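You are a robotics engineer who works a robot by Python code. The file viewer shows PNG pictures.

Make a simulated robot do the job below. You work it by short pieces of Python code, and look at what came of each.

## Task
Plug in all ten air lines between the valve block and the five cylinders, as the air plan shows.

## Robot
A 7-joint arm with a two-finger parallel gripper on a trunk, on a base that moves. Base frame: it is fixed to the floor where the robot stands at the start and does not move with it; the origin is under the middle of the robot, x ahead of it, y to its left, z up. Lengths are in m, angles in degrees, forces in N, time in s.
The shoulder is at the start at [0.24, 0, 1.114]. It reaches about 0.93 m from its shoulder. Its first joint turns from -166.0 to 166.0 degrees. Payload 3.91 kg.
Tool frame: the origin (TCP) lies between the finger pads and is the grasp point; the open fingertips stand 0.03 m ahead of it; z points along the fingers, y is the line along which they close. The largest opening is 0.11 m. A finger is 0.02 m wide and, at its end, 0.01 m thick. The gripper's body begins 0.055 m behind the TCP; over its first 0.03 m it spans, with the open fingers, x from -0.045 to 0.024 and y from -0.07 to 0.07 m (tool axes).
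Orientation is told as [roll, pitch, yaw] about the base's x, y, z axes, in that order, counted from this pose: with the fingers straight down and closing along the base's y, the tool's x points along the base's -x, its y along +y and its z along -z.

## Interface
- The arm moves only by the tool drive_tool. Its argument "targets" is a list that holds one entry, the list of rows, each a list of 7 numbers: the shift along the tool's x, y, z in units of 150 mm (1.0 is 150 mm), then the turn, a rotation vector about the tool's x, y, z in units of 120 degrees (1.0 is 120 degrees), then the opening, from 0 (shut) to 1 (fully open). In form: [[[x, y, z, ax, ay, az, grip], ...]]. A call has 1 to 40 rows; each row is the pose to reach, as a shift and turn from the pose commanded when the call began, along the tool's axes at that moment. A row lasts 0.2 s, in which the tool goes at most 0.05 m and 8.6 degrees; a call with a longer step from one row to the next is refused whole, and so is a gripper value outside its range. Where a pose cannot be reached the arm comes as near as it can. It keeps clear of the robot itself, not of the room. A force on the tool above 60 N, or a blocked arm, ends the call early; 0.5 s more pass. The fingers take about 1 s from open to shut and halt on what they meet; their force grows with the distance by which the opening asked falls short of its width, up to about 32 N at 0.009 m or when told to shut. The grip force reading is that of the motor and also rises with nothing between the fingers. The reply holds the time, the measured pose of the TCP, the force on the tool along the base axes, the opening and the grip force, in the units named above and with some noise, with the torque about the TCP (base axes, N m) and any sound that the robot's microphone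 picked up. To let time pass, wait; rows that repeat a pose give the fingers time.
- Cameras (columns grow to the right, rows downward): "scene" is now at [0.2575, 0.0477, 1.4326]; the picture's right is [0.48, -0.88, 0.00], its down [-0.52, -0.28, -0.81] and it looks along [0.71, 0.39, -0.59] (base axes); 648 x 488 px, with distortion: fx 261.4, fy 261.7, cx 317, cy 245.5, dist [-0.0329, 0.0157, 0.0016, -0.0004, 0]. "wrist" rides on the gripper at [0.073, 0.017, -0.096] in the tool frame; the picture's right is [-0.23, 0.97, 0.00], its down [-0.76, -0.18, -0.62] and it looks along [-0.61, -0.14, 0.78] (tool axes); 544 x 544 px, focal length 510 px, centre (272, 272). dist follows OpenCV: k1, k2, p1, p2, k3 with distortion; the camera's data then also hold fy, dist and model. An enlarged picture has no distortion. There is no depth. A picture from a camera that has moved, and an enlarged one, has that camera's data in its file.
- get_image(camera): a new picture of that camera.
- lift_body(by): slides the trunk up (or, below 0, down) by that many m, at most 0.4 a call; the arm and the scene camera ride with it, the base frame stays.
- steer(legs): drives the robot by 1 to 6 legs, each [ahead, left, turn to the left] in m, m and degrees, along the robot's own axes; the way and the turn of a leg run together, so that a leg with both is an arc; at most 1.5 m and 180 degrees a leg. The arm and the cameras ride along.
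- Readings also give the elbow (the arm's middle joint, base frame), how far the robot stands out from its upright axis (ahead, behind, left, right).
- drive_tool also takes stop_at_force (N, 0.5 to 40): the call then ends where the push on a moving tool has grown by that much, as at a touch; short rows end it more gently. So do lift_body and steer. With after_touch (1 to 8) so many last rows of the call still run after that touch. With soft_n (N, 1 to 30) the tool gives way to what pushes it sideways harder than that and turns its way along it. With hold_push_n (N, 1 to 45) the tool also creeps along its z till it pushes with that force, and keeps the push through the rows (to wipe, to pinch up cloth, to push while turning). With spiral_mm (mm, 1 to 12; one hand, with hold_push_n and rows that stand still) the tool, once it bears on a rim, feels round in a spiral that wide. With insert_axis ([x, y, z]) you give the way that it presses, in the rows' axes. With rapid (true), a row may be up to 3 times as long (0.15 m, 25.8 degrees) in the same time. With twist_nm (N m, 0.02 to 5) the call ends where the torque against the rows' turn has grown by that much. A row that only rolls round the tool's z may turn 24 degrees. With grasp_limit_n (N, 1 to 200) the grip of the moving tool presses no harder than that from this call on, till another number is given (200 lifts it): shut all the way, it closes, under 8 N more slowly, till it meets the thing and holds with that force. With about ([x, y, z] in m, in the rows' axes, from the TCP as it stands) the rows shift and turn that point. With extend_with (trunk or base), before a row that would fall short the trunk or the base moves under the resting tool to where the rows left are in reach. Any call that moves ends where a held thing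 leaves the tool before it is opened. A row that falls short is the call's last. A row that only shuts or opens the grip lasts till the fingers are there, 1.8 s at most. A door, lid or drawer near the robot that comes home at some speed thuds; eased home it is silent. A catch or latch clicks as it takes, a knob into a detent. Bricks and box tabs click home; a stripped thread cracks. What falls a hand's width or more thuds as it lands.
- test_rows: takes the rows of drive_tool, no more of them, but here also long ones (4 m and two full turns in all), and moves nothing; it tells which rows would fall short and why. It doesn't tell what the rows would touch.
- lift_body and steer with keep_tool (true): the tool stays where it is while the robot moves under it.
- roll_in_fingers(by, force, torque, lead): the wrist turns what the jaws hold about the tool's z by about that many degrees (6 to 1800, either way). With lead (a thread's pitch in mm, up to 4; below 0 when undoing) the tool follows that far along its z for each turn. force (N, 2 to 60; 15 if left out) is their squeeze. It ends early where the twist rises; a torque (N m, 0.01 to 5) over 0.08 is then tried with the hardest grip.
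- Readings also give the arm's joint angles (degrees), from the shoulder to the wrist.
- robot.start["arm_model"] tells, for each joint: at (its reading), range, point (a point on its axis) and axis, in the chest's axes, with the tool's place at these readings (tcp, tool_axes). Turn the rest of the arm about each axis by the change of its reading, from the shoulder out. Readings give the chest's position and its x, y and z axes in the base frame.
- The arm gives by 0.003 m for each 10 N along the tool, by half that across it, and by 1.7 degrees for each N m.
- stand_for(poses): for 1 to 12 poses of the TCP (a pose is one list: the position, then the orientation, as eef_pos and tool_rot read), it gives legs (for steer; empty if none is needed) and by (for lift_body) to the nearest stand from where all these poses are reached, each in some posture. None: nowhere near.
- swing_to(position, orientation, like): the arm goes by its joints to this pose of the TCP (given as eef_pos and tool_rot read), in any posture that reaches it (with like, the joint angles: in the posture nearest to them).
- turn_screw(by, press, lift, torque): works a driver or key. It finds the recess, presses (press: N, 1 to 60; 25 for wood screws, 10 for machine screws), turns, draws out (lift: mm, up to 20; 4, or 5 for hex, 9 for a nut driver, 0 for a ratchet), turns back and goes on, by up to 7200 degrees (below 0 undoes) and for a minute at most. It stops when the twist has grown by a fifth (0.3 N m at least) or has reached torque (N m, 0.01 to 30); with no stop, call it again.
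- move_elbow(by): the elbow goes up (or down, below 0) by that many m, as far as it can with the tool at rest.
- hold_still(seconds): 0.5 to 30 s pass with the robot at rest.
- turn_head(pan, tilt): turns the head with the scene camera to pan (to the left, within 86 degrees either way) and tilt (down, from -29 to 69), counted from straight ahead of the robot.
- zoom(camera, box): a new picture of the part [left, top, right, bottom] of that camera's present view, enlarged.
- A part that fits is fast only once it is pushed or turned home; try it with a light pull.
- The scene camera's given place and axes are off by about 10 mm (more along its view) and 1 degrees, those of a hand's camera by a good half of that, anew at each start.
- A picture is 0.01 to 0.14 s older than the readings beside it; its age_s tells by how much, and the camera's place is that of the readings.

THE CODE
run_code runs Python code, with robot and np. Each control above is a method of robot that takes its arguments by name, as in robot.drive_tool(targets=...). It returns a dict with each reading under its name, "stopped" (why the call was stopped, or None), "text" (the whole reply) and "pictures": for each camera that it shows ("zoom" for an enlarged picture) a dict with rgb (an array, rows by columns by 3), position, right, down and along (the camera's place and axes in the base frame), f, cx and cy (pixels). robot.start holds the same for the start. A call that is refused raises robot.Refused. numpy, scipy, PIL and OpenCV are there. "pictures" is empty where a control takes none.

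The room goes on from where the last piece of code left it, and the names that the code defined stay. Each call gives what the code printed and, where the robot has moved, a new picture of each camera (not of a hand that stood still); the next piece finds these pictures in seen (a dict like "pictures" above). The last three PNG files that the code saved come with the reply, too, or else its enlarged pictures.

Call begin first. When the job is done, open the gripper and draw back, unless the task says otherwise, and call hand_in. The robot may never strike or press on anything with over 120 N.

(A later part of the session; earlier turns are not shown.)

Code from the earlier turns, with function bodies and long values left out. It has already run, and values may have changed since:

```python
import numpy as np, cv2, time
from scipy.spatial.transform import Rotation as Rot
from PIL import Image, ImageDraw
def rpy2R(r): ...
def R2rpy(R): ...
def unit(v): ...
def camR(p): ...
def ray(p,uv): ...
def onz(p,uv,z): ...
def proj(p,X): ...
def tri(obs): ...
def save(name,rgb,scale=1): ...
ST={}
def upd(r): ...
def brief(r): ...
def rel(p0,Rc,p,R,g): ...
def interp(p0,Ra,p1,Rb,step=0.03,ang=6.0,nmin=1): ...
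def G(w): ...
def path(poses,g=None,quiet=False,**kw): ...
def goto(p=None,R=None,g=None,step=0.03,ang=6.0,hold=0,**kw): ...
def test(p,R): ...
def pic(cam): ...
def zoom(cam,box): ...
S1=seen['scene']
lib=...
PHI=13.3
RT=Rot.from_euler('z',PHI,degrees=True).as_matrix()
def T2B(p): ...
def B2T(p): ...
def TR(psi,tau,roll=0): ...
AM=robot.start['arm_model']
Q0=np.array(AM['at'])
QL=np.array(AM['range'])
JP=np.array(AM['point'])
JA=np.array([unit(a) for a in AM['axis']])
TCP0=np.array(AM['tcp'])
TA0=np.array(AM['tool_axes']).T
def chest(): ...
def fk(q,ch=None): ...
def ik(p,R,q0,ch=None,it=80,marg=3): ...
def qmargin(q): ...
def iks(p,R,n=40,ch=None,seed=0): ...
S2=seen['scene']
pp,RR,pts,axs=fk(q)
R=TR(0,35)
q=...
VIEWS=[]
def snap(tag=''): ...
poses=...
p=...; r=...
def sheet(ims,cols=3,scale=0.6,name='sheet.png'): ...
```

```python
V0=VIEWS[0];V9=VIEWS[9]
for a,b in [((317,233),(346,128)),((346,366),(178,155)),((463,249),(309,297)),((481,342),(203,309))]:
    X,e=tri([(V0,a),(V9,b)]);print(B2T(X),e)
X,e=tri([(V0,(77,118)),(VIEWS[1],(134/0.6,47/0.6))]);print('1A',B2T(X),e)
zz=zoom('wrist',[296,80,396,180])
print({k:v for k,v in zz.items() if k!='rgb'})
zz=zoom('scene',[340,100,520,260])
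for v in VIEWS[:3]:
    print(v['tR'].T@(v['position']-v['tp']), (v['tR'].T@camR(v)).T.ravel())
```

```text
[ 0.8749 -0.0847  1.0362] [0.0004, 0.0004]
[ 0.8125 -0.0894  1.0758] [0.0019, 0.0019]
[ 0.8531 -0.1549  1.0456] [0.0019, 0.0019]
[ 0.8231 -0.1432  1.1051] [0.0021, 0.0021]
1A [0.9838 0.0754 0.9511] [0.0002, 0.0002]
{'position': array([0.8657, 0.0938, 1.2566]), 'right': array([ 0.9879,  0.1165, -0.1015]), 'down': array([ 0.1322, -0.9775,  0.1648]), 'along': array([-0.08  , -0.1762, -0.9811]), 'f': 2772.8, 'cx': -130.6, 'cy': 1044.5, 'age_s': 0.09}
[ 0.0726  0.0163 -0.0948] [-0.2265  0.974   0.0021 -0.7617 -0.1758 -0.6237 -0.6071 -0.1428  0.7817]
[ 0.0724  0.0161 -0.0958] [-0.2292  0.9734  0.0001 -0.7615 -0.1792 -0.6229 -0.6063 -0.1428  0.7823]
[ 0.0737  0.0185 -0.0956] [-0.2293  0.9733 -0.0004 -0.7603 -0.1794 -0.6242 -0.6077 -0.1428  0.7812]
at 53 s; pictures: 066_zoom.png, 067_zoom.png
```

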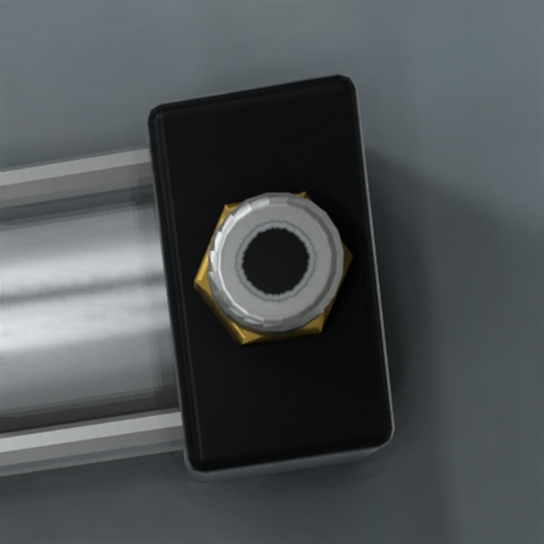

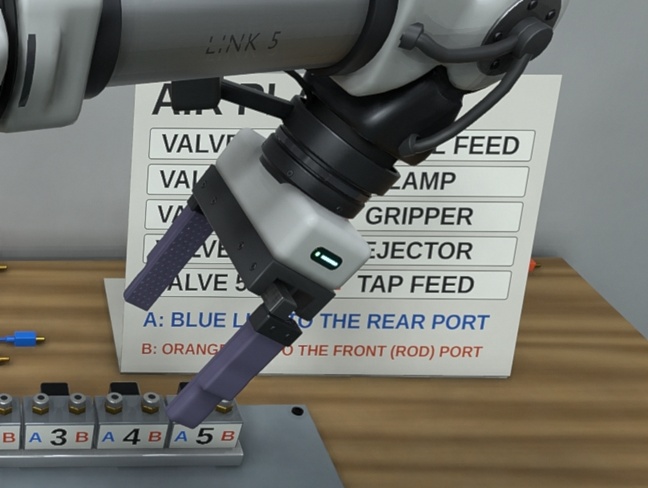

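```python
for i in range(4):
    r=robot.get_image(camera='wrist'); w=r['pictures']['wrist']
    print(r.get('time'),r.get('eef_pos'),r.get('tool_rot'),w['position'],w['along'])
    r=robot.hold_still(seconds=0.5); print(r['time'],r['eef_pos'],r['tool_rot'],r['chest position'],r['robot x, y, heading'])
print(robot.get_image(camera='wrist')['text'])
for v in VIEWS:
    print(v['tR'].T@(v['position']-v['tp']), Rot.from_matrix(v['tR'].T@camR(v)).as_rotvec(degrees=True))
```

```text
None None None [0.8657 0.0938 1.2566] [-0.08   -0.1762 -0.9811]
54.0 [0.8567, 0.0746, 1.1371] [0.7, 29.5, -71.4] [0.3094, 0.0719, 1.1135] [0.1699, 0.0374, 13.0]
None None None [0.8658 0.0938 1.2565] [-0.08   -0.1763 -0.9811]
54.5 [0.8567, 0.0746, 1.1371] [0.7, 29.5, -71.4] [0.3094, 0.0719, 1.1135] [0.1699, 0.0374, 13.0]
None None None [0.8658 0.0938 1.2566] [-0.08   -0.1763 -0.9811]
55.0 [0.8567, 0.0746, 1.1371] [0.7, 29.5, -71.4] [0.3094, 0.0719, 1.1135] [0.1699, 0.0374, 13.0]
None None None [0.8657 0.0938 1.2566] [-0.08   -0.1763 -0.9811]
55.5 [0.8567, 0.0746, 1.1371] [0.7, 29.5, -71.4] [0.3094, 0.0719, 1.1135] [0.1699, 0.0374, 13.0]
taken
[ 0.0726  0.0163 -0.0948] [-27.3316 -34.6274  98.6618]
[ 0.0724  0.0161 -0.0958] [-27.3558 -34.5526  98.8632]
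[ 0.0737  0.0185 -0.0956] [-27.4512 -34.6268  98.8605]
[ 0.0708  0.0163 -0.0962] [-27.398  -34.4601  98.7987]
[ 0.0733  0.0146 -0.0949] [-27.3253 -34.6168  98.7555]
[ 0.0725  0.0163 -0.0954] [-27.4962 -34.5327  98.7783]
[ 0.0731  0.0158 -0.0949] [-27.3941 -34.5272  98.8232]
[ 0.0721  0.0165 -0.0941] [-27.2704 -34.4727  98.7983]
[ 0.0743  0.0155 -0.0944] [-27.5541 -34.4635  98.7171]
[ 0.0722  0.0158 -0.0963] [-27.3884 -34.4905  98.8241]
at 56 s; pictures: scene, wrist
```

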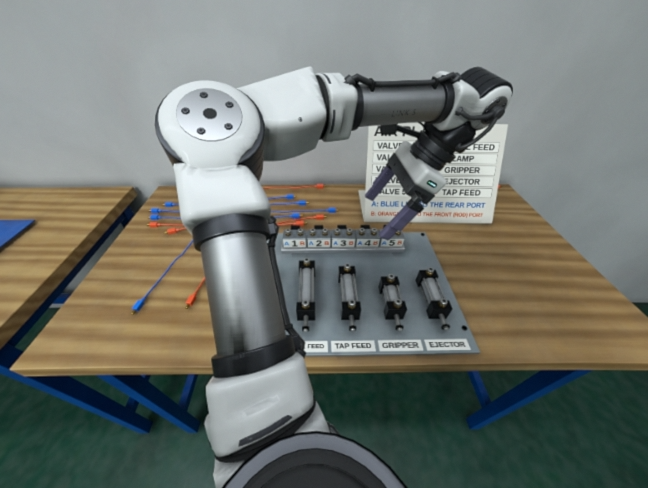

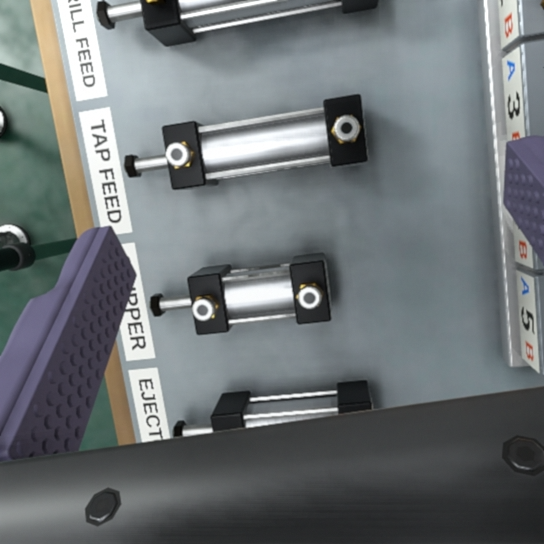

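```python
seed={}
vp=[(77,118),(121,105),(163,93),(209,81),(254,69),(302,56),(350,41),(401,27),(452,12),(506,-2)]
for i,uv in enumerate(vp): seed['%d%s'%(i//2+1,'AB'[i%2])]=onz(V0,uv,0.951)
for n,uv in dict(Cf=(107,407),Dr=(184,235),Df=(222,387),Tr=(317,233),Tf=(346,366),Gr=(463,249),Gf=(481,342)).items(): seed[n]=onz(V0,uv,0.95)
seed['Cr']=onz(VIEWS[2],((459-326)/.6,85/.6),0.95)
seed['Er']=onz(VIEWS[5],((573-326)/.6,(404-326)/.6),0.95)
seed['Ef']=onz(VIEWS[5],((616-326)/.6,(485-326)/.6),0.95)
def find_hole(v,X,win=9):
    uv=proj(v,X); g=v['rgb'].astype(np.float32).mean(2)
    dist=np.linalg.norm(X-v['position']); rad=0.0038*v['f']/dist
    if not(12<uv[0]<g.shape[1]-12 and 12<uv[1]<g.shape[0]-12): return None
    k=int(rad*2)+1; yy,xx=np.mgrid[-k:k+1,-k:k+1]; rr=np.hypot(xx,yy)
    inn=(rr<rad*0.7).astype(np.float32); out=((rr>rad*1.15)&(rr<rad*1.6)).astype(np.float32)
    sc=cv2.filter2D(g,-1,out/out.sum()-inn/inn.sum())
    x0,y0=int(uv[0]),int(uv[1]); sub=sc[max(y0-win,0):y0+win+1,max(x0-win,0):x0+win+1]
    j,i=np.unravel_index(sub.argmax(),sub.shape); cx,cy=i+max(x0-win,0),j+max(y0-win,0)
    if sub.max()<55 or not(k<cx<g.shape[1]-k-1 and k<cy<g.shape[0]-k-1): return None
    P=cv2.getRectSubPix(g,(2*k+1,2*k+1),(float(cx),float(cy))); P=cv2.resize(P,None,fx=6,fy=6,interpolation=cv2.INTER_CUBIC)
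    c=P.shape[0]//2; lo=P[c-3:c+4,c-3:c+4].mean(); hi=lo+sub.max()
    m=(P<lo+min(0.45*(hi-lo),50)).astype(np.uint8); n,lab,st,cen=cv2.connectedComponentsWithStats(m,connectivity=4); l=lab[c,c]
    if l==0 or st[l,4]>36*np.pi*(rad*1.25)**2 or st[l,4]<36*np.pi*(rad*0.5)**2: return None
    return np.array([cx,cy])+(cen[l]-(P.shape[0]-1)/2)/6
def detect_all(views,pts,win):
    O=[]
    for i,v in enumerate(views):
        for n,X in pts.items():
            h=find_hole(v,X,win)
            if h is not None: O.append((i,n,h))
    return O
OBS=detect_all(VIEWS,seed,12); print(len(OBS))
from scipy.optimize import least_squares
names=list(seed)
CP0=np.mean([v['tR'].T@(v['position']-v['tp']) for v in VIEWS],0)
CR0=Rot.from_matrix(np.array([v['tR'].T@camR(v) for v in VIEWS])).mean().as_matrix()
def campose(v,x,mode):
    if mode==0: Rc=camR(v); pc=v['position']
    else: Rc=v['tR']@CR0; pc=v['tp']+v['tR']@CP0
    return pc+Rc@x[:3],Rc@Rot.from_rotvec(x[3:6]).as_matrix()
def res(x,mode,OBS,VIEWS):
    cp=[campose(v,x,mode) for v in VIEWS]; out=[]
    for i,n,h in OBS:
        k=names.index(n); c=cp[i][1].T@(x[7+3*k:10+3*k]-cp[i][0]); f=VIEWS[i]['f']*(1+x[6])
        out+=[f*c[0]/c[2]+VIEWS[i]['cx']-0.5-h[0],f*c[1]/c[2]+VIEWS[i]['cy']-0.5-h[1]]
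    return np.r_[out,x[:3]/0.01,x[6]/0.001,[(x[9+3*k]-0.95)/0.1 for k in range(len(names))]]
for mode in (0,1):
    x0=np.r_[np.zeros(7),np.concatenate([seed[n] for n in names])]
    s=least_squares(res,x0,args=(mode,OBS,VIEWS),loss='soft_l1',x_scale=0.001)
    e=s.fun[:2*len(OBS)].reshape(-1,2); print(mode,'rms',np.sqrt((e**2).mean()),np.median(np.abs(e)),s.x[:3],np.degrees(s.x[3:6]),s.x[6])
    for k,n in enumerate(names): print(n,B2T(s.x[7+3*k:10+3*k]),sum(o[1]==n for o in OBS))
```

```text
73
0 rms 1.1805435258519736 0.2690930616588787 [-0.0064 -0.0068 -0.0021] [-0.7999 -0.6498  0.0511] -1.545368943384588e-05
1A [0.989  0.085  0.9525] 4
1B [0.9899 0.0512 0.9522] 4
2A [0.9909 0.0175 0.9517] 4
2B [ 0.9915 -0.0163  0.9525] 5
3A [ 0.9924 -0.05    0.9519] 5
3B [ 0.9932 -0.0841  0.9517] 5
4A [ 0.994  -0.1179  0.9515] 5
4B [ 0.994  -0.151   0.9562] 3
5A [ 0.9948 -0.1843  0.9561] 3
5B [ 0.9974 -0.2182  0.95  ] 1
Cf [0.7626 0.1238 0.95  ] 1
Dr [0.8878 0.0295 0.9461] 6
Df [0.7636 0.0263 0.945 ] 4
Tr [ 0.8705 -0.0705  0.9468] 5
Tf [ 0.7661 -0.0733  0.9449] 4
Gr [ 0.838  -0.1707  0.9457] 6
Gf [ 0.7686 -0.1728  0.9445] 4
Cr [0.8405 0.1238 0.9602] 2
Er [ 0.8591 -0.2686  0.95  ] 1
Ef [ 0.7576 -0.2815  0.95  ] 1
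1 rms 1.206003395536137 0.5176636672005515 [-0.0042 -0.0058 -0.0031] [-0.4751 -0.8299  0.1102] 6.015012145339537e-05
1A [0.9911 0.084  0.9518] 4
1B [0.9919 0.05   0.9516] 4
2A [0.9927 0.016  0.9512] 4
2B [ 0.993 -0.018  0.952] 5
3A [ 0.9939 -0.0519  0.9514] 5
3B [ 0.9945 -0.0858  0.9518] 5
4A [ 0.9953 -0.1198  0.9516] 5
4B [ 0.9965 -0.1539  0.9502] 3
5A [ 0.9973 -0.1881  0.9497] 3
5B [ 0.9975 -0.2221  0.95  ] 1
Cf [0.7642 0.123  0.95  ] 1
Dr [0.8889 0.0292 0.9432] 6
Df [0.7632 0.0267 0.9411] 4
Tr [ 0.8715 -0.0717  0.9428] 5
Tf [ 0.7662 -0.0741  0.944 ] 4
Gr [ 0.8384 -0.1726  0.9444] 6
Gf [ 0.7687 -0.1741  0.9442] 4
Cr [0.8409 0.1251 0.9571] 2
Er [ 0.8598 -0.2703  0.95  ] 1
Ef [ 0.7584 -0.2817  0.95  ] 1
at 56 s; pictures: none, as the robot has not moved
```

```python
def goto(p=None,R=None,g=None,step=0.03,ang=6.0,hold=0,**kw):
    p=ST['p'] if p is None else np.array(p,float)
    R=ST['R'] if R is None else (rpy2R(R) if np.ndim(R)==1 else R)
    ps=interp(ST['p'],ST['R'],p,R,step,ang)
    r=path(ps+[ps[-1]]*hold,g,**kw)
    e=np.linalg.norm(ST['p']-p); a=np.degrees(Rot.from_matrix(ST['R'].T@R).magnitude())
    ST['err']=(e,a)
    if (e>0.006 or a>2) and not r['stopped']: print('!! short by %.4f m %.1f deg'%(e,a),r['joint angles'])
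    return r
poses=[([0.86,-0.20,1.10],60,0),([0.88,-0.20,1.08],0,10),([0.93,-0.15,1.08],0,20),([0.90,-0.15,1.08],0,55),([0.92,0.02,1.08],0,55),([0.80,0.10,1.08],30,45),([0.85,0.1,1.08],40,10),([0.80,-0.28,1.10],20,35)]
for p,psi,tau in poses:
    r=goto(T2B(p),TR(psi,tau),quiet=True)
    print(p,psi,tau,B2T(ST['p']),r['joint angles'],r['elbow'][2])
    VIEWS.append(snap())
sheet([v['rgb'] for v in VIEWS[10:]],cols=4,scale=0.5)
```

```text
[0.86, -0.2, 1.1] 60 0 [ 0.8588 -0.1995  1.1009] [-28.9, 108.7, 77.1, 99.0, -110.8, -99.1, 45.9] 1.2361
[0.88, -0.2, 1.08] 0 10 [ 0.8799 -0.2027  1.0794] [-29.1, 104.1, 76.0, 103.5, -97.5, -97.5, 103.9] 1.2092
[0.93, -0.15, 1.08] 0 20 [ 0.9312 -0.1481  1.0799] [-36.5, 103.3, 76.6, 105.2, -87.5, -92.6, 110.4] 1.2056
[0.9, -0.15, 1.08] 0 55 [ 0.8999 -0.1496  1.0793] [-43.4, 106.2, 81.9, 132.0, -52.0, -86.4, 86.1] 1.2188
[0.92, 0.02, 1.08] 0 55 [0.9183 0.0178 1.0818] [-72.5, 101.5, 79.1, 134.2, -53.7, -67.9, 106.1] 1.1907
[0.8, 0.1, 1.08] 30 45 [0.8    0.1016 1.0837] [-84.0, 105.6, 69.8, 144.9, -70.4, -91.6, 86.5] 1.2201
[0.85, 0.1, 1.08] 40 10 [0.8502 0.0998 1.0779] [-71.5, 103.9, 72.6, 115.1, -100.3, -98.4, 94.1] 1.2097
[0.8, -0.28, 1.1] 20 35 [ 0.8022 -0.2805  1.0984] [-13.0, 115.7, 82.2, 114.5, -86.5, -105.0, 60.3] 1.2756
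at 75 s; pictures: scene, wrist, sheet.png
```

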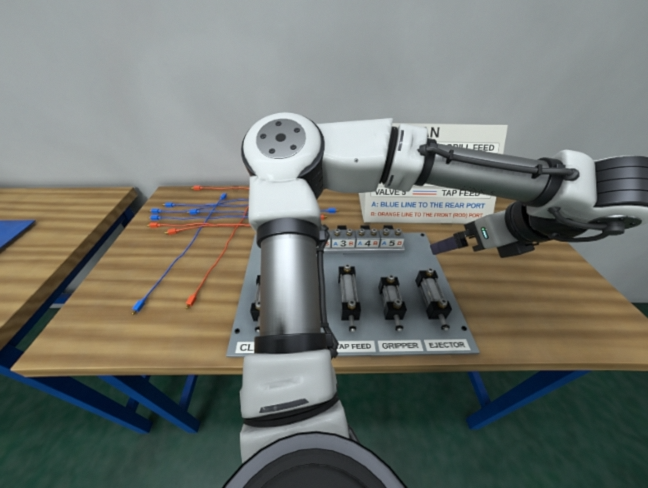

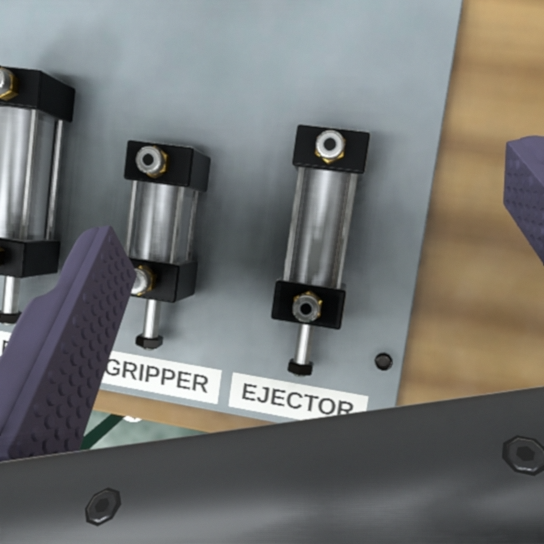

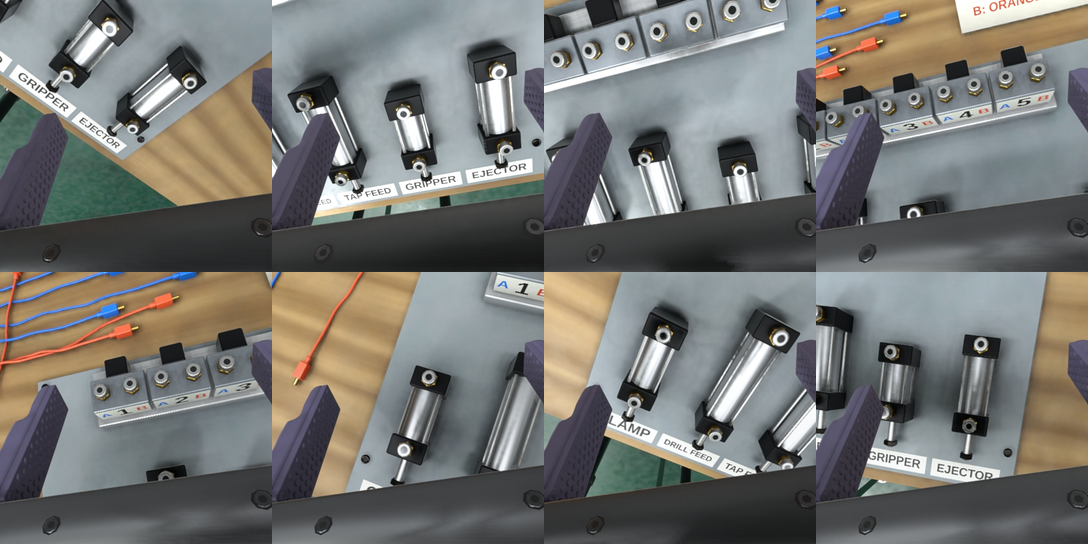

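```python
s=least_squares(res,x0,args=(0,OBS,VIEWS),loss='cauchy',x_scale=0.001); x=s.x.copy()
def corr(v,x,mode=0):
    pc,Rc=campose(v,x,mode); w=dict(v); w.update(position=pc,right=Rc[:,0],down=Rc[:,1],along=Rc[:,2],cx=v['cx']-0.5,cy=v['cy']-0.5); return w
pts={n:x[7+3*k:10+3*k].copy() for k,n in enumerate(names)}
v=corr(VIEWS[17],x); pts['Er']=onz(v,(330,145),0.945); pts['Ef']=onz(v,(306,307),0.945)
v=corr(VIEWS[15],x); pts['Cr']=onz(v,((429-272)*2,(378-272)*2),0.945); pts['Cf']=onz(v,((404-272)*2,(450-272)*2),0.945)
for it in range(3):
    OBS=detect_all([corr(v,x) for v in VIEWS],pts,5)
    x[7:]=np.concatenate([pts[n] for n in names])
    s=least_squares(res,x,args=(0,OBS,VIEWS),loss='cauchy',x_scale=0.001); x=s.x.copy()
    pts={n:x[7+3*k:10+3*k].copy() for k,n in enumerate(names)}
e=s.fun[:2*len(OBS)].reshape(-1,2)
OBS2=[o for o,ee in zip(OBS,e) if np.linalg.norm(ee)<2.5]; print(len(OBS),len(OBS2))
XS={}
for mode in (0,1):
    s=least_squares(res,x,args=(mode,OBS2,VIEWS),loss='soft_l1',x_scale=0.001); XS[mode]=s.x.copy()
    e=s.fun[:2*len(OBS2)].reshape(-1,2); print(mode,'rms',np.sqrt((e**2).mean()),np.median(np.abs(e)),s.x[:3],np.degrees(s.x[3:6]),s.x[6])
    for i in range(len(VIEWS)):
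        m=[k for k,o in enumerate(OBS2) if o[0]==i]; print('  v',i,len(m),e[m].mean(0).round(2) if m else '',end=';')
    print()
for k,n in enumerate(names): print(n,B2T(XS[0][7+3*k:10+3*k]),B2T(XS[1][7+3*k:10+3*k]),sum(o[1]==n for o in OBS2))
```

```text
120 102
0 rms 0.6909570734307434 0.40134653019306654 [-0.0091 -0.0054 -0.0041] [-0.5479 -0.2925  0.1101] 4.033760329771237e-05
  v 0 14 [-0.08  0.42];  v 1 7 [0.4  0.08];  v 2 3 [-0.78 -0.55];  v 3 12 [ 0.46 -1.01];  v 4 2 [0.79 0.03];  v 5 6 [ 0.38 -0.97];  v 6 13 [-0.31  0.23];  v 7 5 [-0.12  0.78];  v 8 6 [0.84 0.63];  v 9 4 [-0.   -1.79];  v 10 4 [-1.49 -0.05];  v 11 6 [0.02 0.11];  v 12 0 ;  v 13 7 [-0.49  1.02];  v 14 5 [-0.37 -0.35];  v 15 2 [0.82 0.82];  v 16 3 [-0.26  0.21];  v 17 3 [ 0.33 -0.68];
1 rms 0.8943196955775496 0.4578456140686029 [-0.0069 -0.004  -0.0026] [-0.2625 -0.5273  0.1004] -5.512700880778651e-05
  v 0 14 [-0.21  0.31];  v 1 7 [-0.37 -0.17];  v 2 3 [ 1.25 -1.1 ];  v 3 12 [1.46 0.76];  v 4 2 [ 0.2  -0.84];  v 5 6 [ 1.15 -0.85];  v 6 13 [-0.62 -0.08];  v 7 5 [ 0.01 -0.39];  v 8 6 [ 0.03 -0.53];  v 9 4 [-0.87  0.81];  v 10 4 [1.75 0.25];  v 11 6 [-2.58  0.22];  v 12 0 ;  v 13 7 [ 0.13 -0.03];  v 14 5 [-0.56 -0.1 ];  v 15 2 [1.13 0.27];  v 16 3 [-0.7  -0.26];  v 17 3 [ 0.34 -0.17];
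1A [0.9897 0.0856 0.9531] [0.9908 0.0849 0.9511] 5
1B [0.9906 0.0516 0.9531] [0.9916 0.0509 0.9511] 5
2A [0.9918 0.0177 0.9524] [0.9924 0.0169 0.9511] 6
2B [ 0.9926 -0.0163  0.9525] [ 0.9932 -0.0171  0.9511] 6
3A [ 0.9933 -0.0503  0.9525] [ 0.9939 -0.0511  0.951 ] 6
3B [ 0.9941 -0.0842  0.9525] [ 0.9948 -0.0847  0.951 ] 5
4A [ 0.9949 -0.1182  0.9527] [ 0.9955 -0.1187  0.9512] 5
4B [ 0.9959 -0.1521  0.9529] [ 0.9968 -0.1528  0.9503] 3
5A [ 0.9962 -0.186   0.9538] [ 0.9981 -0.1869  0.9493] 2
5B [ 0.9985 -0.2181  0.95  ] [ 0.9972 -0.2209  0.95  ] 1
Cf [0.7618 0.1276 0.945 ] [0.7611 0.1271 0.943 ] 3
Dr [0.8882 0.0299 0.9471] [0.8886 0.0301 0.9425] 6
Df [0.7637 0.027  0.945 ] [0.763  0.0268 0.9428] 5
Tr [ 0.8705 -0.0701  0.9448] [ 0.8709 -0.0711  0.942 ] 7
Tf [ 0.7658 -0.0727  0.9456] [ 0.7657 -0.0735  0.9429] 7
Gr [ 0.838  -0.171   0.9449] [ 0.8382 -0.1717  0.9432] 9
Gf [ 0.7682 -0.1727  0.9453] [ 0.7683 -0.1734  0.9436] 8
Cr [0.8415 0.1295 0.9442] [0.841  0.129  0.9427] 4
Er [ 0.8603 -0.2704  0.9444] [ 0.8603 -0.2711  0.9432] 5
Ef [ 0.7701 -0.2728  0.9447] [ 0.7705 -0.2735  0.9434] 4
at 75 s; pictures: none, as the robot has not moved
```

```python
PHI=14.65; RT=Rot.from_euler('z',PHI,degrees=True).as_matrix()
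XC=XS[0][:7].copy()
PORT={n:B2T(0.5*(XS[0][7+3*k:10+3*k]+XS[1][7+3*k:10+3*k])) for k,n in enumerate(names)}
for n in names: print(n,PORT[n])
def cw(v): return corr(v,XC,0)
r=goto(T2B([0.80,0.05,1.12]),TR(20,30),quiet=True)
r=goto(T2B([0.80,0.30,1.02]),TR(20,35)); print(r['joint angles'],B2T(r['elbow']))
PA=snap()
```

```text
1A [0.992  0.0619 0.9521]
1B [0.992  0.0279 0.9521]
2A [ 0.9922 -0.0061  0.9517]
2B [ 0.9922 -0.0401  0.9518]
3A [ 0.9922 -0.0741  0.9518]
3B [ 0.9922 -0.1079  0.9517]
4A [ 0.9921 -0.1418  0.9519]
4B [ 0.9925 -0.1759  0.9516]
5A [ 0.9925 -0.2099  0.9516]
5B [ 0.9924 -0.243   0.95  ]
Cf [0.7642 0.1094 0.944 ]
Dr [0.8889 0.0091 0.9448]
Df [0.7638 0.0089 0.9439]
Tr [ 0.8688 -0.0911  0.9434]
Tf [ 0.7638 -0.0911  0.9442]
Gr [ 0.8338 -0.191   0.9441]
Gf [ 0.764  -0.1911  0.9444]
Cr [0.8441 0.1094 0.9434]
Er [ 0.8537 -0.291   0.9438]
Ef [ 0.7636 -0.2912  0.9441]
t 80.0 p [0.6974, 0.4948, 1.0188] rot [-0.1, 34.8, -145.2] F [0.0, 0.0, -0.4] T [0.0, -0.02, 0.0] op 0.1102 gf 0.0 stop: None
    joints allow a turn about the tool's z of: [30.0, -330.0]
[-107.2, 85.6, 73.5, 125.1, -74.1, -78.7, 141.3] [0.3509 0.343  1.0823]
at 80 s; pictures: scene, wrist
```

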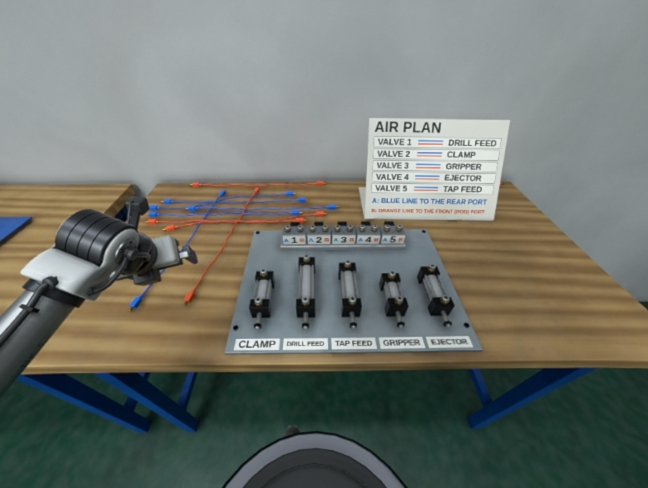

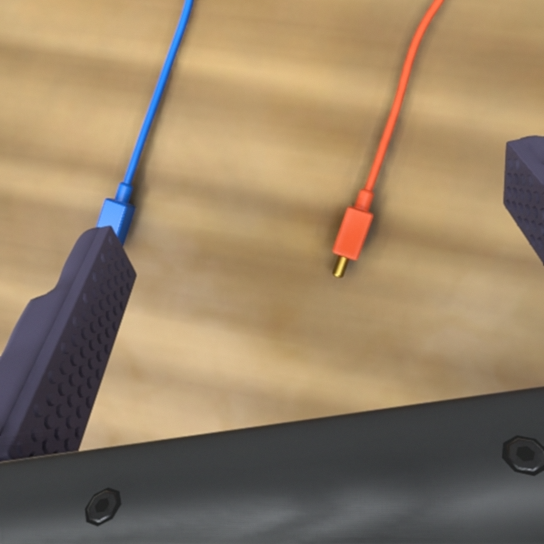

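```python
ZA=zoom('wrist',[295,175,410,290])
r=goto(T2B([0.785,0.25,0.96]),TR(90,0),quiet=True); print(r['joint angles'],B2T(r['elbow']))
r=goto(T2B([0.785,0.335,0.96]),TR(90,0)); print(r['joint angles'],B2T(r['elbow']))
PB=snap()
X=onz(cw(PA),(352,235),0.885); uv=proj(cw(PB),X); print(B2T(X),uv)
ZB=zoom('wrist',[uv[0]-90,uv[1]-90,uv[0]+90,uv[1]+90])
```

```text
[-92.9, 88.5, 80.9, 113.5, -92.1, -99.0, 67.8] [0.4432 0.3486 1.1092]
t 84.4 p [0.6762, 0.5251, 0.9616] rot [0.3, -0.3, -75.6] F [-0.1, 0.3, -0.6] T [0.0, -0.03, 0.01] op 0.1102 gf 0.1 stop: None
    joints allow a turn about the tool's z of: [90.0, -250.0]
[-95.2, 86.5, 80.9, 101.6, -88.6, -99.2, 82.6] [0.4285 0.3494 1.1064]
[0.812  0.2921 0.885 ] [379.705  235.6963]
at 85 s; pictures: scene, wrist, 108_zoom.png, 113_zoom.png
```

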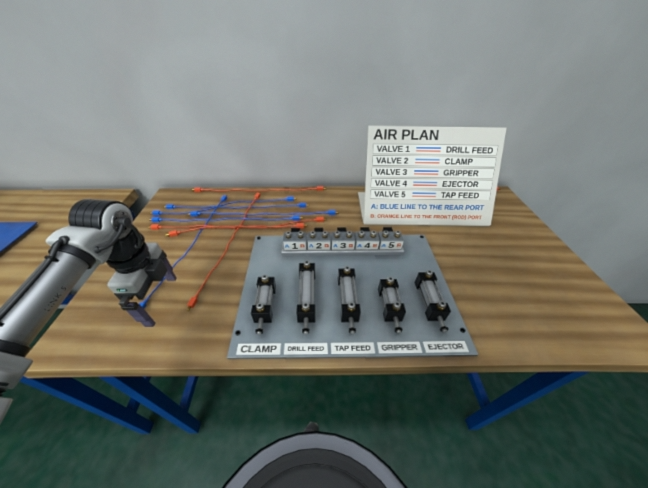

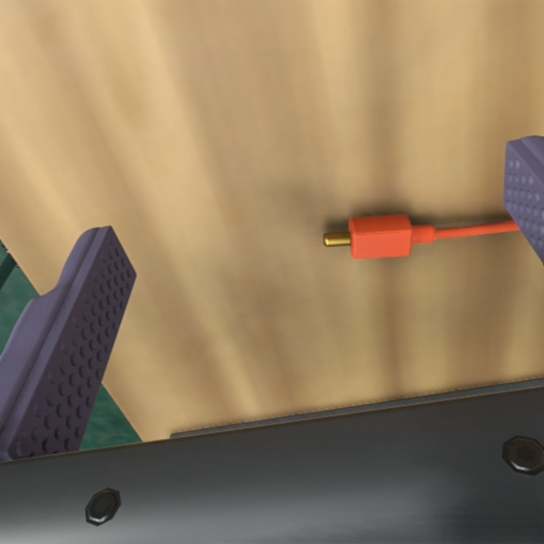

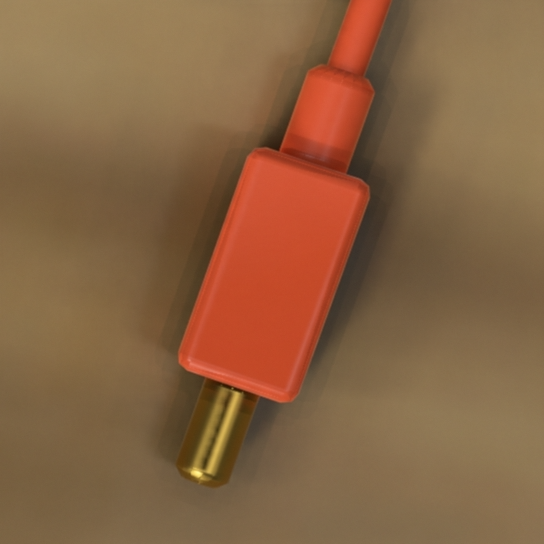

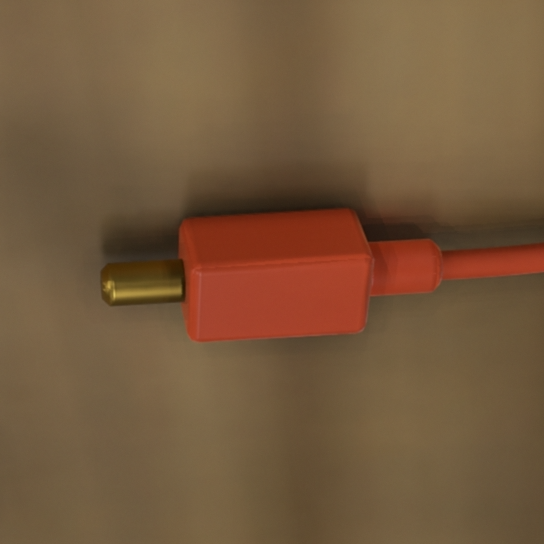

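```python
a,b=cw(ZA),cw(ZB)
C={}
for n,pa,pb in [('tl',(180,364),(198,270)),('tr',(291,403),(192,341)),('rr',(370,185),(366,333)),('rl',(252,147),(369,256)),('tip',(200,482),(105,286)),('boot',(343,72),(441,264))]:
    X,e=tri([(a,pa),(b,pb)]); C[n]=B2T(X); print(n,C[n],e)
print('w',np.linalg.norm(C['tl']-C['tr']),np.linalg.norm(C['rl']-C['rr']),'L',np.linalg.norm(C['tl']-C['rl']),np.linalg.norm(C['tr']-C['rr']))
print('nip',np.linalg.norm((C['tip']-(C['tl']+C['tr'])/2)[:2]),'boot',np.linalg.norm((C['boot']-(C['rl']+C['rr'])/2)[:2]))
for dz in (0.008,0.010,0.012,0.014): print(dz,proj(b,T2B(C['tl']-[0,0,dz])),proj(b,T2B(C['rl']-[0,0,dz])))
d=np.linalg.norm(T2B(C['tip'])-a['position']); print('nip dia',55*d/a['f'],'tube',40*d/a['f'],'boot',70*d/a['f'])
```

```text
tl [0.8023 0.3    0.8918] [0.0003, 0.0003]
tr [0.8001 0.2881 0.8912] [0.0004, 0.0004]
rr [0.8231 0.2842 0.8914] [0.0006, 0.0006]
rl [0.8247 0.2965 0.8911] [0.0009, 0.0009]
tip [0.79   0.2959 0.8856] [0.0004, 0.0004]
boot [0.8345 0.2886 0.8855] [0.0005, 0.0005]
w 0.012075357277096941 0.012411355326267125 L 0.022710588975421123 0.023355459831211733
nip 0.011363199050292814 boot 0.010706737655491834
0.008 [192.5269 234.8237] [362.982  219.8077]
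0.01 [190.6168 226.5477] [359.7871 211.6243]
0.012 [188.7352 218.3948] [356.6398 203.5628]
0.014 [186.8814 210.3622] [353.5391 195.6207]
nip dia 0.005871482968792337 tube 0.004270169431848972 boot 0.007472796505735701
at 85 s; pictures: none, as the robot has not moved
```

```python
ZT=0.8795
print('edge',B2T(onz(cw(PB),(10,258),ZT)),B2T(onz(cw(PB),(138,435),ZT)),B2T(onz(cw(VIEWS[17]),(200,418),ZT)))
print('plate',B2T(onz(cw(PB),(172,434),ZT+.005)),B2T(onz(cw(VIEWS[17]),(461,5),ZT+.005)),B2T(onz(cw(VIEWS[14]),(64,222),ZT+.005)))
S3=seen['scene']
for n,uv in dict(BL=(158,188),BR=(510,186),FL=(10,372),sL=(366,226),sR=(491,226),sB=(359,192),o4=(503,187)).items(): print(n,B2T(onz(S3,uv,ZT)))
r=goto(T2B([0.85,0.33,1.10]),TR(30,25),quiet=True)
r=goto(T2B([1.08,0.36,1.12]),TR(10,42)); print(r['joint angles'],B2T(r['elbow']))
L1=snap(); save('a.png',L1['rgb'],1.6)
r=goto(T2B([1.10,0.14,1.12]),TR(10,42)); print(r['joint angles'],B2T(r['elbow']))
L2=snap(); save('b.png',L2['rgb'],1.6)
```

```text
edge [0.655  0.3143 0.8795] [0.6561 0.176  0.8795] [ 0.6623 -0.2238  0.8795]
plate [0.6796 0.1791 0.8845] [ 0.9547 -0.3554  0.8845] [1.0542 0.1845 0.8845]
BL [1.3129 0.5772 0.8795]
BR [ 1.2939 -0.7881  0.8795]
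FL [0.6434 0.6001 0.8795]
sL [ 1.0682 -0.1847  0.8795]
sR [ 1.0596 -0.5916  0.8795]
sB [ 1.2615 -0.1895  0.8795]
o4 [ 1.2872 -0.7562  0.8795]
t 89.6 p [0.955, 0.6215, 1.1238] rot [0.6, 42.1, -154.7] F [0.5, -0.6, 1.1] T [0.0, -0.02, 0.03] op 0.1102 gf 0.0 stop: None
    joints allow a turn about the tool's z of: [0.0, -360.0]
[-65.2, 91.6, 68.7, 63.9, -75.6, -68.1, 170.5] [0.6033 0.2976 1.1567]
t 92.1 p [1.0245, 0.4144, 1.1155] rot [-0.2, 42.0, -155.5] F [-0.2, -0.7, 0.2] T [0.0, -0.01, 0.0] op 0.1102 gf 0.1 stop: None
    joints allow a turn about the tool's z of: [30.0, -360.0]
!! short by 0.0063 m 0.1 deg [-57.0, 92.5, 73.6, 86.0, -64.2, -74.4, 139.4]
[-57.0, 92.5, 73.6, 86.0, -64.2, -74.4, 139.4] [0.6465 0.2682 1.1663]
at 93 s; pictures: scene, wrist, a.png, b.png
```

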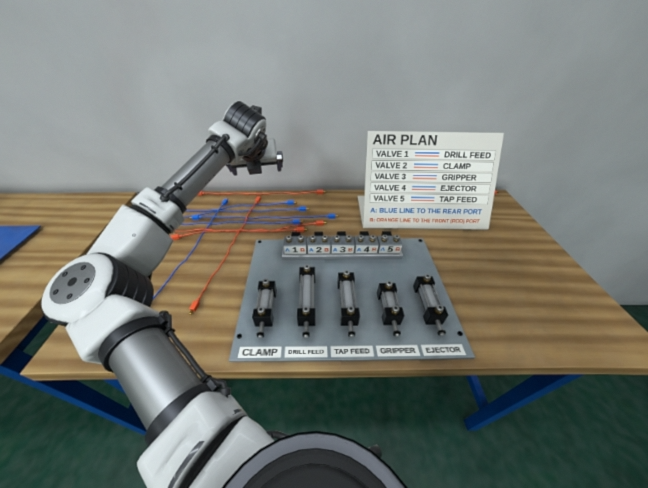

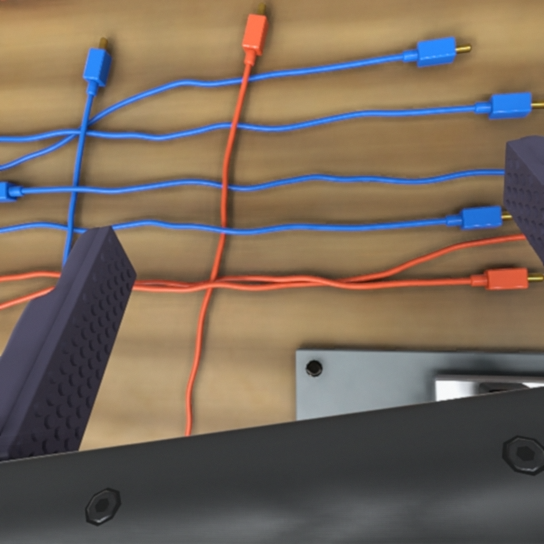

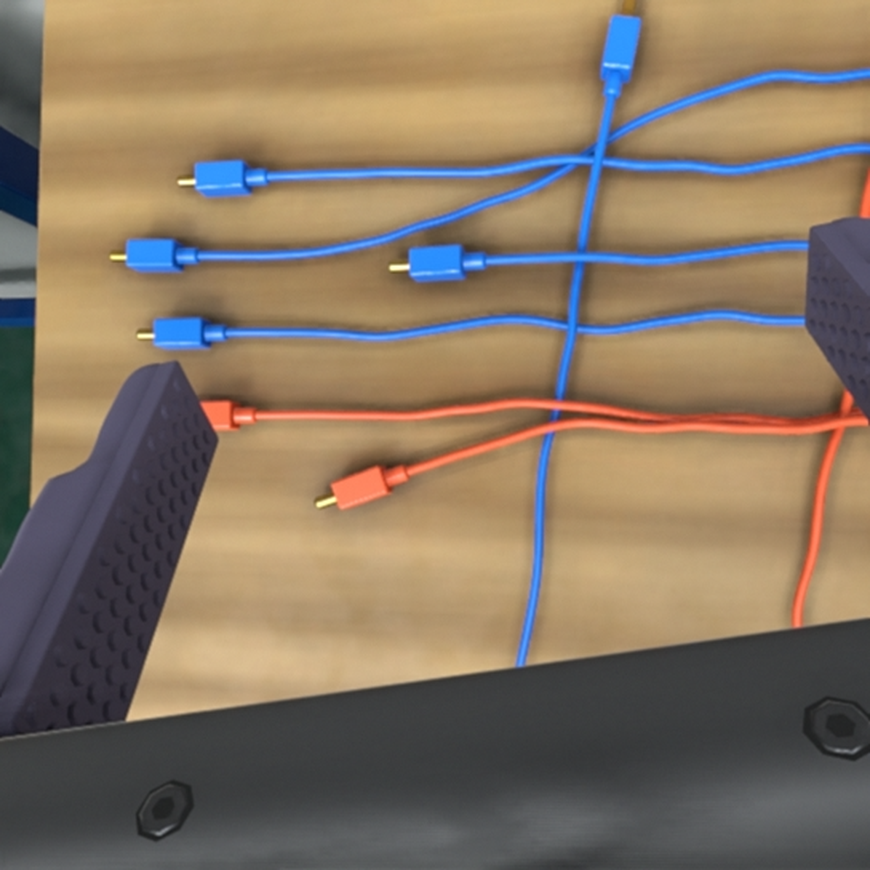

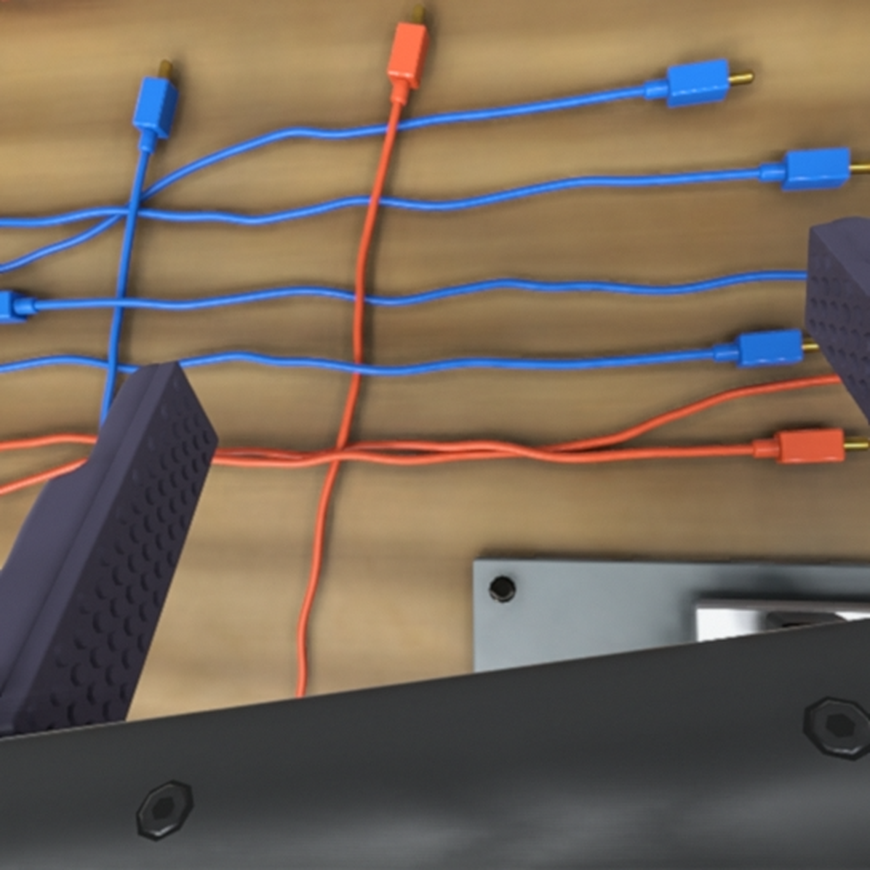

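```python
lib = r'''
from scipy.optimize import least_squares
from scipy import ndimage as ndi
DIM=np.array([0.024,0.013,0.013]); NIP=0.0112; BOOT=0.0105
def cmask(rgb,col):
    f=cv2.GaussianBlur(rgb.astype(np.float32),(0,0),1.0); r,g,b=f[...,0],f[...,1],f[...,2]
    if col=='o': return ((r-g)/(r+8)>0.40)&((g-b)/(r+8)<0.25)&(r>45)
    return ((b-r)/(b+8)>0.42)&(b>45)&(g>r)
def boxpts(c,Rp,dim=None,bev=0.0012):
    h=(DIM if dim is None else np.array(dim))/2; P=[]
    for s in np.array([[a,b,d] for a in(-1,1) for b in(-1,1) for d in(-1,1)]):
        for k in range(3):
            q=h-bev; q[k]=h[k]; P.append(s*q)
        P.append(s*(h-bev*0.42))
    return c+np.array(P)@Rp.T
def plugR(az,pitch=0,roll=0):
    "columns: axis to tip, side, top. az in table frame"
    return Rot.from_euler('ZYX',[az+PHI,pitch,roll],degrees=True).as_matrix()
def body_contour(v,col,X):
    m=cmask(v['rgb'],col).astype(np.uint8); m=ndi.binary_fill_holes(m).astype(np.uint8) if 0 else m
    d=np.linalg.norm(X-v['position']); pxm=v['f']/d
    m=cv2.morphologyEx(m,cv2.MORPH_CLOSE,cv2.getStructuringElement(cv2.MORPH_ELLIPSE,(int(pxm*0.001)|1,)*2))
    k=int(pxm*0.0098)|1
    o=cv2.morphologyEx(m,cv2.MORPH_OPEN,cv2.getStructuringElement(cv2.MORPH_ELLIPSE,(k,k)))
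    n,lab,st,cen=cv2.connectedComponentsWithStats(o); uv=proj(v,X)
    if n<2: return None
    l=1+np.argmin(np.linalg.norm(cen[1:]-uv,axis=1)); o=(lab==l).astype(np.uint8)
    cs=max(cv2.findContours(o,cv2.RETR_EXTERNAL,cv2.CHAIN_APPROX_NONE)[0],key=len)[:,0]
    dt=cv2.distanceTransform(m,cv2.DIST_L2,3)
    keep=dt[cs[:,1],cs[:,0]]<2.1
    return cs[keep][::2].astype(float),cen[l],pxm
def hull_sd(uv,pts):
    h=cv2.convexHull(uv.astype(np.float32),returnPoints=False)[:,0]; H=uv[h]; E=np.roll(H,-1,0)-H
    ln=np.linalg.norm(E,axis=1); ok=ln>1e-3; H,E,ln=H[ok],E[ok],ln[ok]
    N=np.c_[E[:,1],-E[:,0]]/ln[:,None]
    if ((H.mean(0)-H)*N).sum(1).mean()>0: N=-N
    return ((pts[:,None]-H[None])*N[None]).sum(2).max(1)+0.5
def draw_plug(v,c,Rp,img=None):
    im=np.ascontiguousarray(v['rgb'].copy()) if img is None else img
    h=DIM/2; S=np.array([[a,b,d] for a in(-1,1) for b in(-1,1) for d in(-1,1)]); uv=proj(v,c+(S*h)@Rp.T)
    P=lambda q:tuple(int(round(t*8)) for t in q)
    for i in range(8):
        for j in range(i):
            if np.abs(S[i]-S[j]).sum()==2: cv2.line(im,P(uv[i]),P(uv[j]),(0,255,0),1,cv2.LINE_AA,3)
    for s,rad in((h[0]+NIP,0.003),(-h[0]-BOOT,0.0037)):
        t=np.linspace(0,2*np.pi,25); q=proj(v,c+np.c_[np.full(25,s),rad*np.cos(t),rad*np.sin(t)]@Rp.T)
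        for i in range(24): cv2.line(im,P(q[i]),P(q[i+1]),(255,255,0),1,cv2.LINE_AA,3)
    return im
def fit_lying(vs,col,cT,az,free=False):
    "vs corrected views; cT table-frame guess of centre"
    X=T2B(cT); cons=[body_contour(v,col,X) for v in vs]
    X=onz(vs[0],cons[0][1],cT[2])
    def f(x):
        c=np.r_[x[:2],cT[2]+x[3]]; Rp=plugR(x[2]*1000,x[4]*1000,x[5]*1000)
        return np.r_[np.concatenate([hull_sd(proj(v,boxpts(c,Rp)),k[0])/k[2]*3000 for v,k in zip(vs,cons)]),x[3]*(100 if free else 1e5),x[4:6]*(50 if free else 1e5)]
    best=None
    for da in(0,-20,20):
        s=least_squares(f,np.r_[X[:2],(az+da)/1000,0,0,0],loss='soft_l1',x_scale=0.001,diff_step=None)
        if best is None or s.cost<best.cost: best=s
    x=best.x; c=np.r_[x[:2],cT[2]+x[3]]
    return c,plugR(x[2]*1000,x[4]*1000,x[5]*1000),x[2]*1000,float(np.sqrt((best.fun**2).mean())/3)
'''
open('lib4.py','w').write(lib); exec(lib)
vs=[cw(ZA),cw(ZB)]; X=T2B([0.8125,0.292,0.886]); cons=[body_contour(v,'o',X) for v in vs]
def f(x):
    Rp=plugR(x[3]*1000); return np.concatenate([hull_sd(proj(v,boxpts(x[:3]+i*np.r_[x[7:9],0],Rp,x[4:7])),k[0]) for i,(v,k) in enumerate(zip(vs,cons))]+[x[7:9]*1000])
s=least_squares(f,np.r_[X,0.170,DIM,0,0],loss='soft_l1',x_scale=0.001); print(B2T(s.x[:3]),s.x[3:],np.sqrt((s.fun**2).mean()))
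DIM=s.x[4:7].copy()
sheet([draw_plug(v,s.x[:3]+i*np.r_[s.x[7:9],0],plugR(s.x[3]*1000)) for i,v in enumerate(vs)],cols=2,scale=1)
for n,v,uv in [('o2R',L2,(507,279)),('b4R',L2,(481,218)),('b1R',L2,(511,105)),('b2R',L2,(436,51)),('o0F',L2,(254,33)),('b0F',L2,(97,66)),('b1L',L1,(138,111)),('b2L',L1,(95,159)),('b3L',L1,(272,164)),('b4L',L1,(112,208)),('o3L',L1,(224,304)),('o2L',L1,(132,259))]:
    print(n,B2T(onz(cw(v),uv,0.888)))
print('table left',B2T(onz(cw(L1),(24,100),ZT)))
```

```text
[0.8131 0.2919 0.8618] [ 0.1705  0.0266  0.0143  0.0156  0.0057 -0.0164] 1.3280501403060858
o2R [1.1016 0.0347 0.888 ]
b4R [1.142  0.0503 0.888 ]
b1R [1.2163 0.0304 0.888 ]
b2R [1.256  0.0775 0.888 ]
o0F [1.2788 0.2027 0.888 ]
b0F [1.2635 0.3231 0.888 ]
b1L [1.2158 0.5083 0.888 ]
b2L [1.1804 0.5422 0.888 ]
b3L [1.172  0.4059 0.888 ]
b4L [1.1426 0.5278 0.888 ]
o3L [1.071  0.4405 0.888 ]
o2L [1.104  0.5112 0.888 ]
table left [1.2328 0.6086 0.8795]
at 93 s; pictures: sheet.png
```

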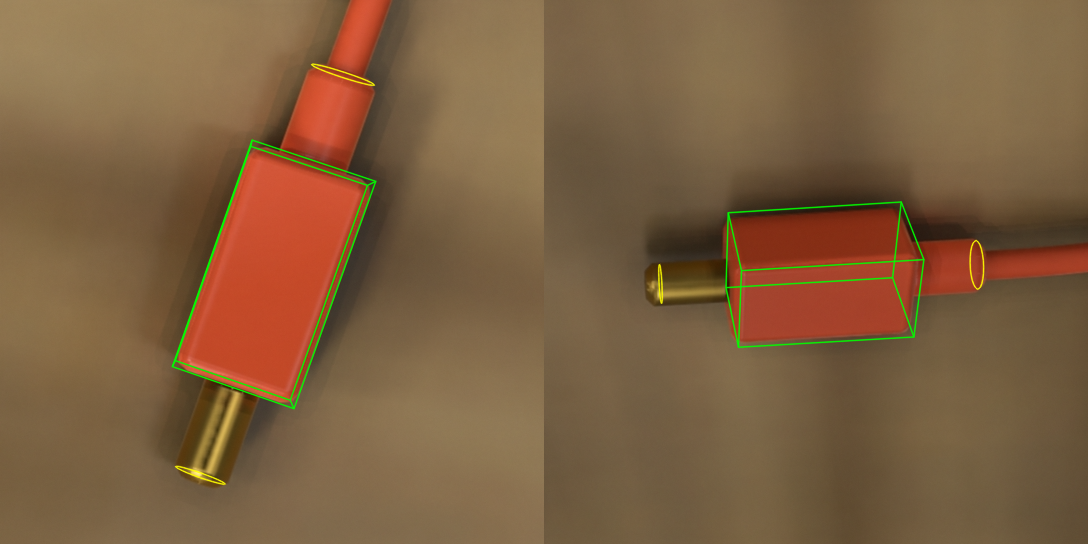

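```python
def f(x):
    Rp=plugR(x[3]*1000); return np.concatenate([hull_sd(proj(v,boxpts(x[:3]+i*np.r_[x[7:9],0],Rp,x[4:7])),k[0]) for i,(v,k) in enumerate(zip(vs,cons))]+[x[7:9]*1e5])
s=least_squares(f,np.r_[X,0.170,.024,.013,.013,0,0],loss='soft_l1',x_scale=0.001); print(B2T(s.x[:3]),s.x[3:],np.sqrt((s.fun**2).mean()))
DIM=np.array([0.024,0.013,0.013]); NIP=0.0115; BOOT=0.010
sheet([draw_plug(v,s.x[:3],plugR(s.x[3]*1000)) for i,v in enumerate(vs)],cols=2,scale=1)
def chest_at(u,v,hd=0,z=1.15):
    Rz=Rot.from_euler('z',PHI+hd,degrees=True).as_matrix(); return T2B([u,v,z])+Rz@[0.14,0,0],Rz
def tcp_for(cT,R,z_in=0.0225,x_in=-0.0047): return T2B(cT)-R@np.array([x_in,0,z_in])
def best(p,R,ch,branch=1,n=10):
    rg=np.random.default_rng(0);b=(-99,None)
    for i in range(n):
        q0=np.array([-50*branch,105,70*branch,100,-90*branch,-90,0])+rg.normal(size=7)*[30,15,20,20,30,20,90]
        q,e=ik(p,R,np.clip(q0,QL[:,0]+5,QL[:,1]-5),ch,it=40)
        if e<1e-3 and q[2]*branch>0 and q[5]<0 and qmargin(q)>b[0]: b=(qmargin(q),q)
    return b
t0=time.time()
for bv in (0.15,0,-0.15):
  ch=chest_at(0.27,bv); print('base v',bv)
  for n,c,psi,tau in [('o2R',[1.10,.035,.886],-90,45),('b1R',[1.216,.03,.886],-90,45),('b0N',[.79,.42,.886],180,45),('L',[1.1,.35,.886],90,45),
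     ('1A r',[.992,.062,.964],-90,-45),('5B r',[.992,-.244,.964],-90,-45),('1A f',[.992,.062,.964],180,-45),('5B f',[.992,-.244,.964],180,-45),('Cf f',[.764,.109,.956],180,-45),('Tf f',[.764,-.091,.956],180,-45),('Tf r',[.764,-.091,.956],-90,-45),('Tf l',[.764,-.091,.956],90,-45)]:
    R=TR(psi,tau);m,q=best(tcp_for(c,R),R,ch); print('  ',n,round(m),None if q is None else q.round(0))
print(time.time()-t0)
```

```text
[0.8127 0.2924 0.8859] [ 0.1705  0.0234  0.0131  0.0132 -0.0004 -0.    ] 2.8027015793128753
base v 0.15
   o2R 48 [ -44.   76.   89.   79. -116.  -65. -115.]
   b1R 28 [ -18.   79.   80.   30. -121.  -79.  -95.]
   b0N 12 [ -69.  112.  128.   98. -121.  -96.  -11.]
   L 23 [-38. 101. 120.  79. -72. -92.  48.]
   1A r 5 [ -14.  109.  113.   93.  -95. -110. -162.]
   5B r -99 None
   1A f 10 [-53.  88.  94. 137. -40. -85. -87.]
   5B f 25 [   1.   98.  101.  102.  -52.  -90. -107.]
   Cf f -99 None
   Tf f -99 None
   Tf r 4 [   7.  106.  108.  108. -116. -111.  159.]
   Tf l -99 None
base v 0
   o2R 38 [ -54.   76.   87.   71. -120.  -77. -101.]
   b1R -99 None
   b0N 12 [ -72.  105.  130.   75. -111. -103.   10.]
   L 28 [-51.  95. 113.  71. -60. -87.  64.]
   1A r 9 [ -36.  110.  111.  105.  -85. -106. -154.]
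   5B r 4 [  11.  107.  122.   69. -104. -111. -160.]
   1A f 9 [-80.  79.  91. 138. -43. -73. -60.]
   5B f 23 [ -24.   95.   97.  124.  -46.  -90. -103.]
   Cf f -99 None
   Tf f -99 None
   Tf r 10 [ -16.  112.  108.  131. -111. -105.  161.]
   Tf l -99 None
base v -0.15
   o2R 23 [ -54.   79.   84.   46. -122.  -92.  -82.]
   b1R -99 None
   b0N -99 None
   L 37 [-53.  87. 103.  46. -51. -77.  86.]
   1A r 14 [ -55.  110.  111.  107.  -75.  -99. -140.]
   5B r 5 [ -14.  109.  114.   93.  -95. -110. -162.]
   1A f 20 [-98.  84.  92. 127. -59. -54. -37.]
   5B f 11 [-52.  88.  95. 136. -40. -85. -88.]
   Cf f -99 None
   Tf f -99 None
   Tf r -99 None
   Tf l 12 [-108.   52.   80.  135. -110. -101.   56.]
6.4699695110321045
at 93 s; pictures: sheet.png
```

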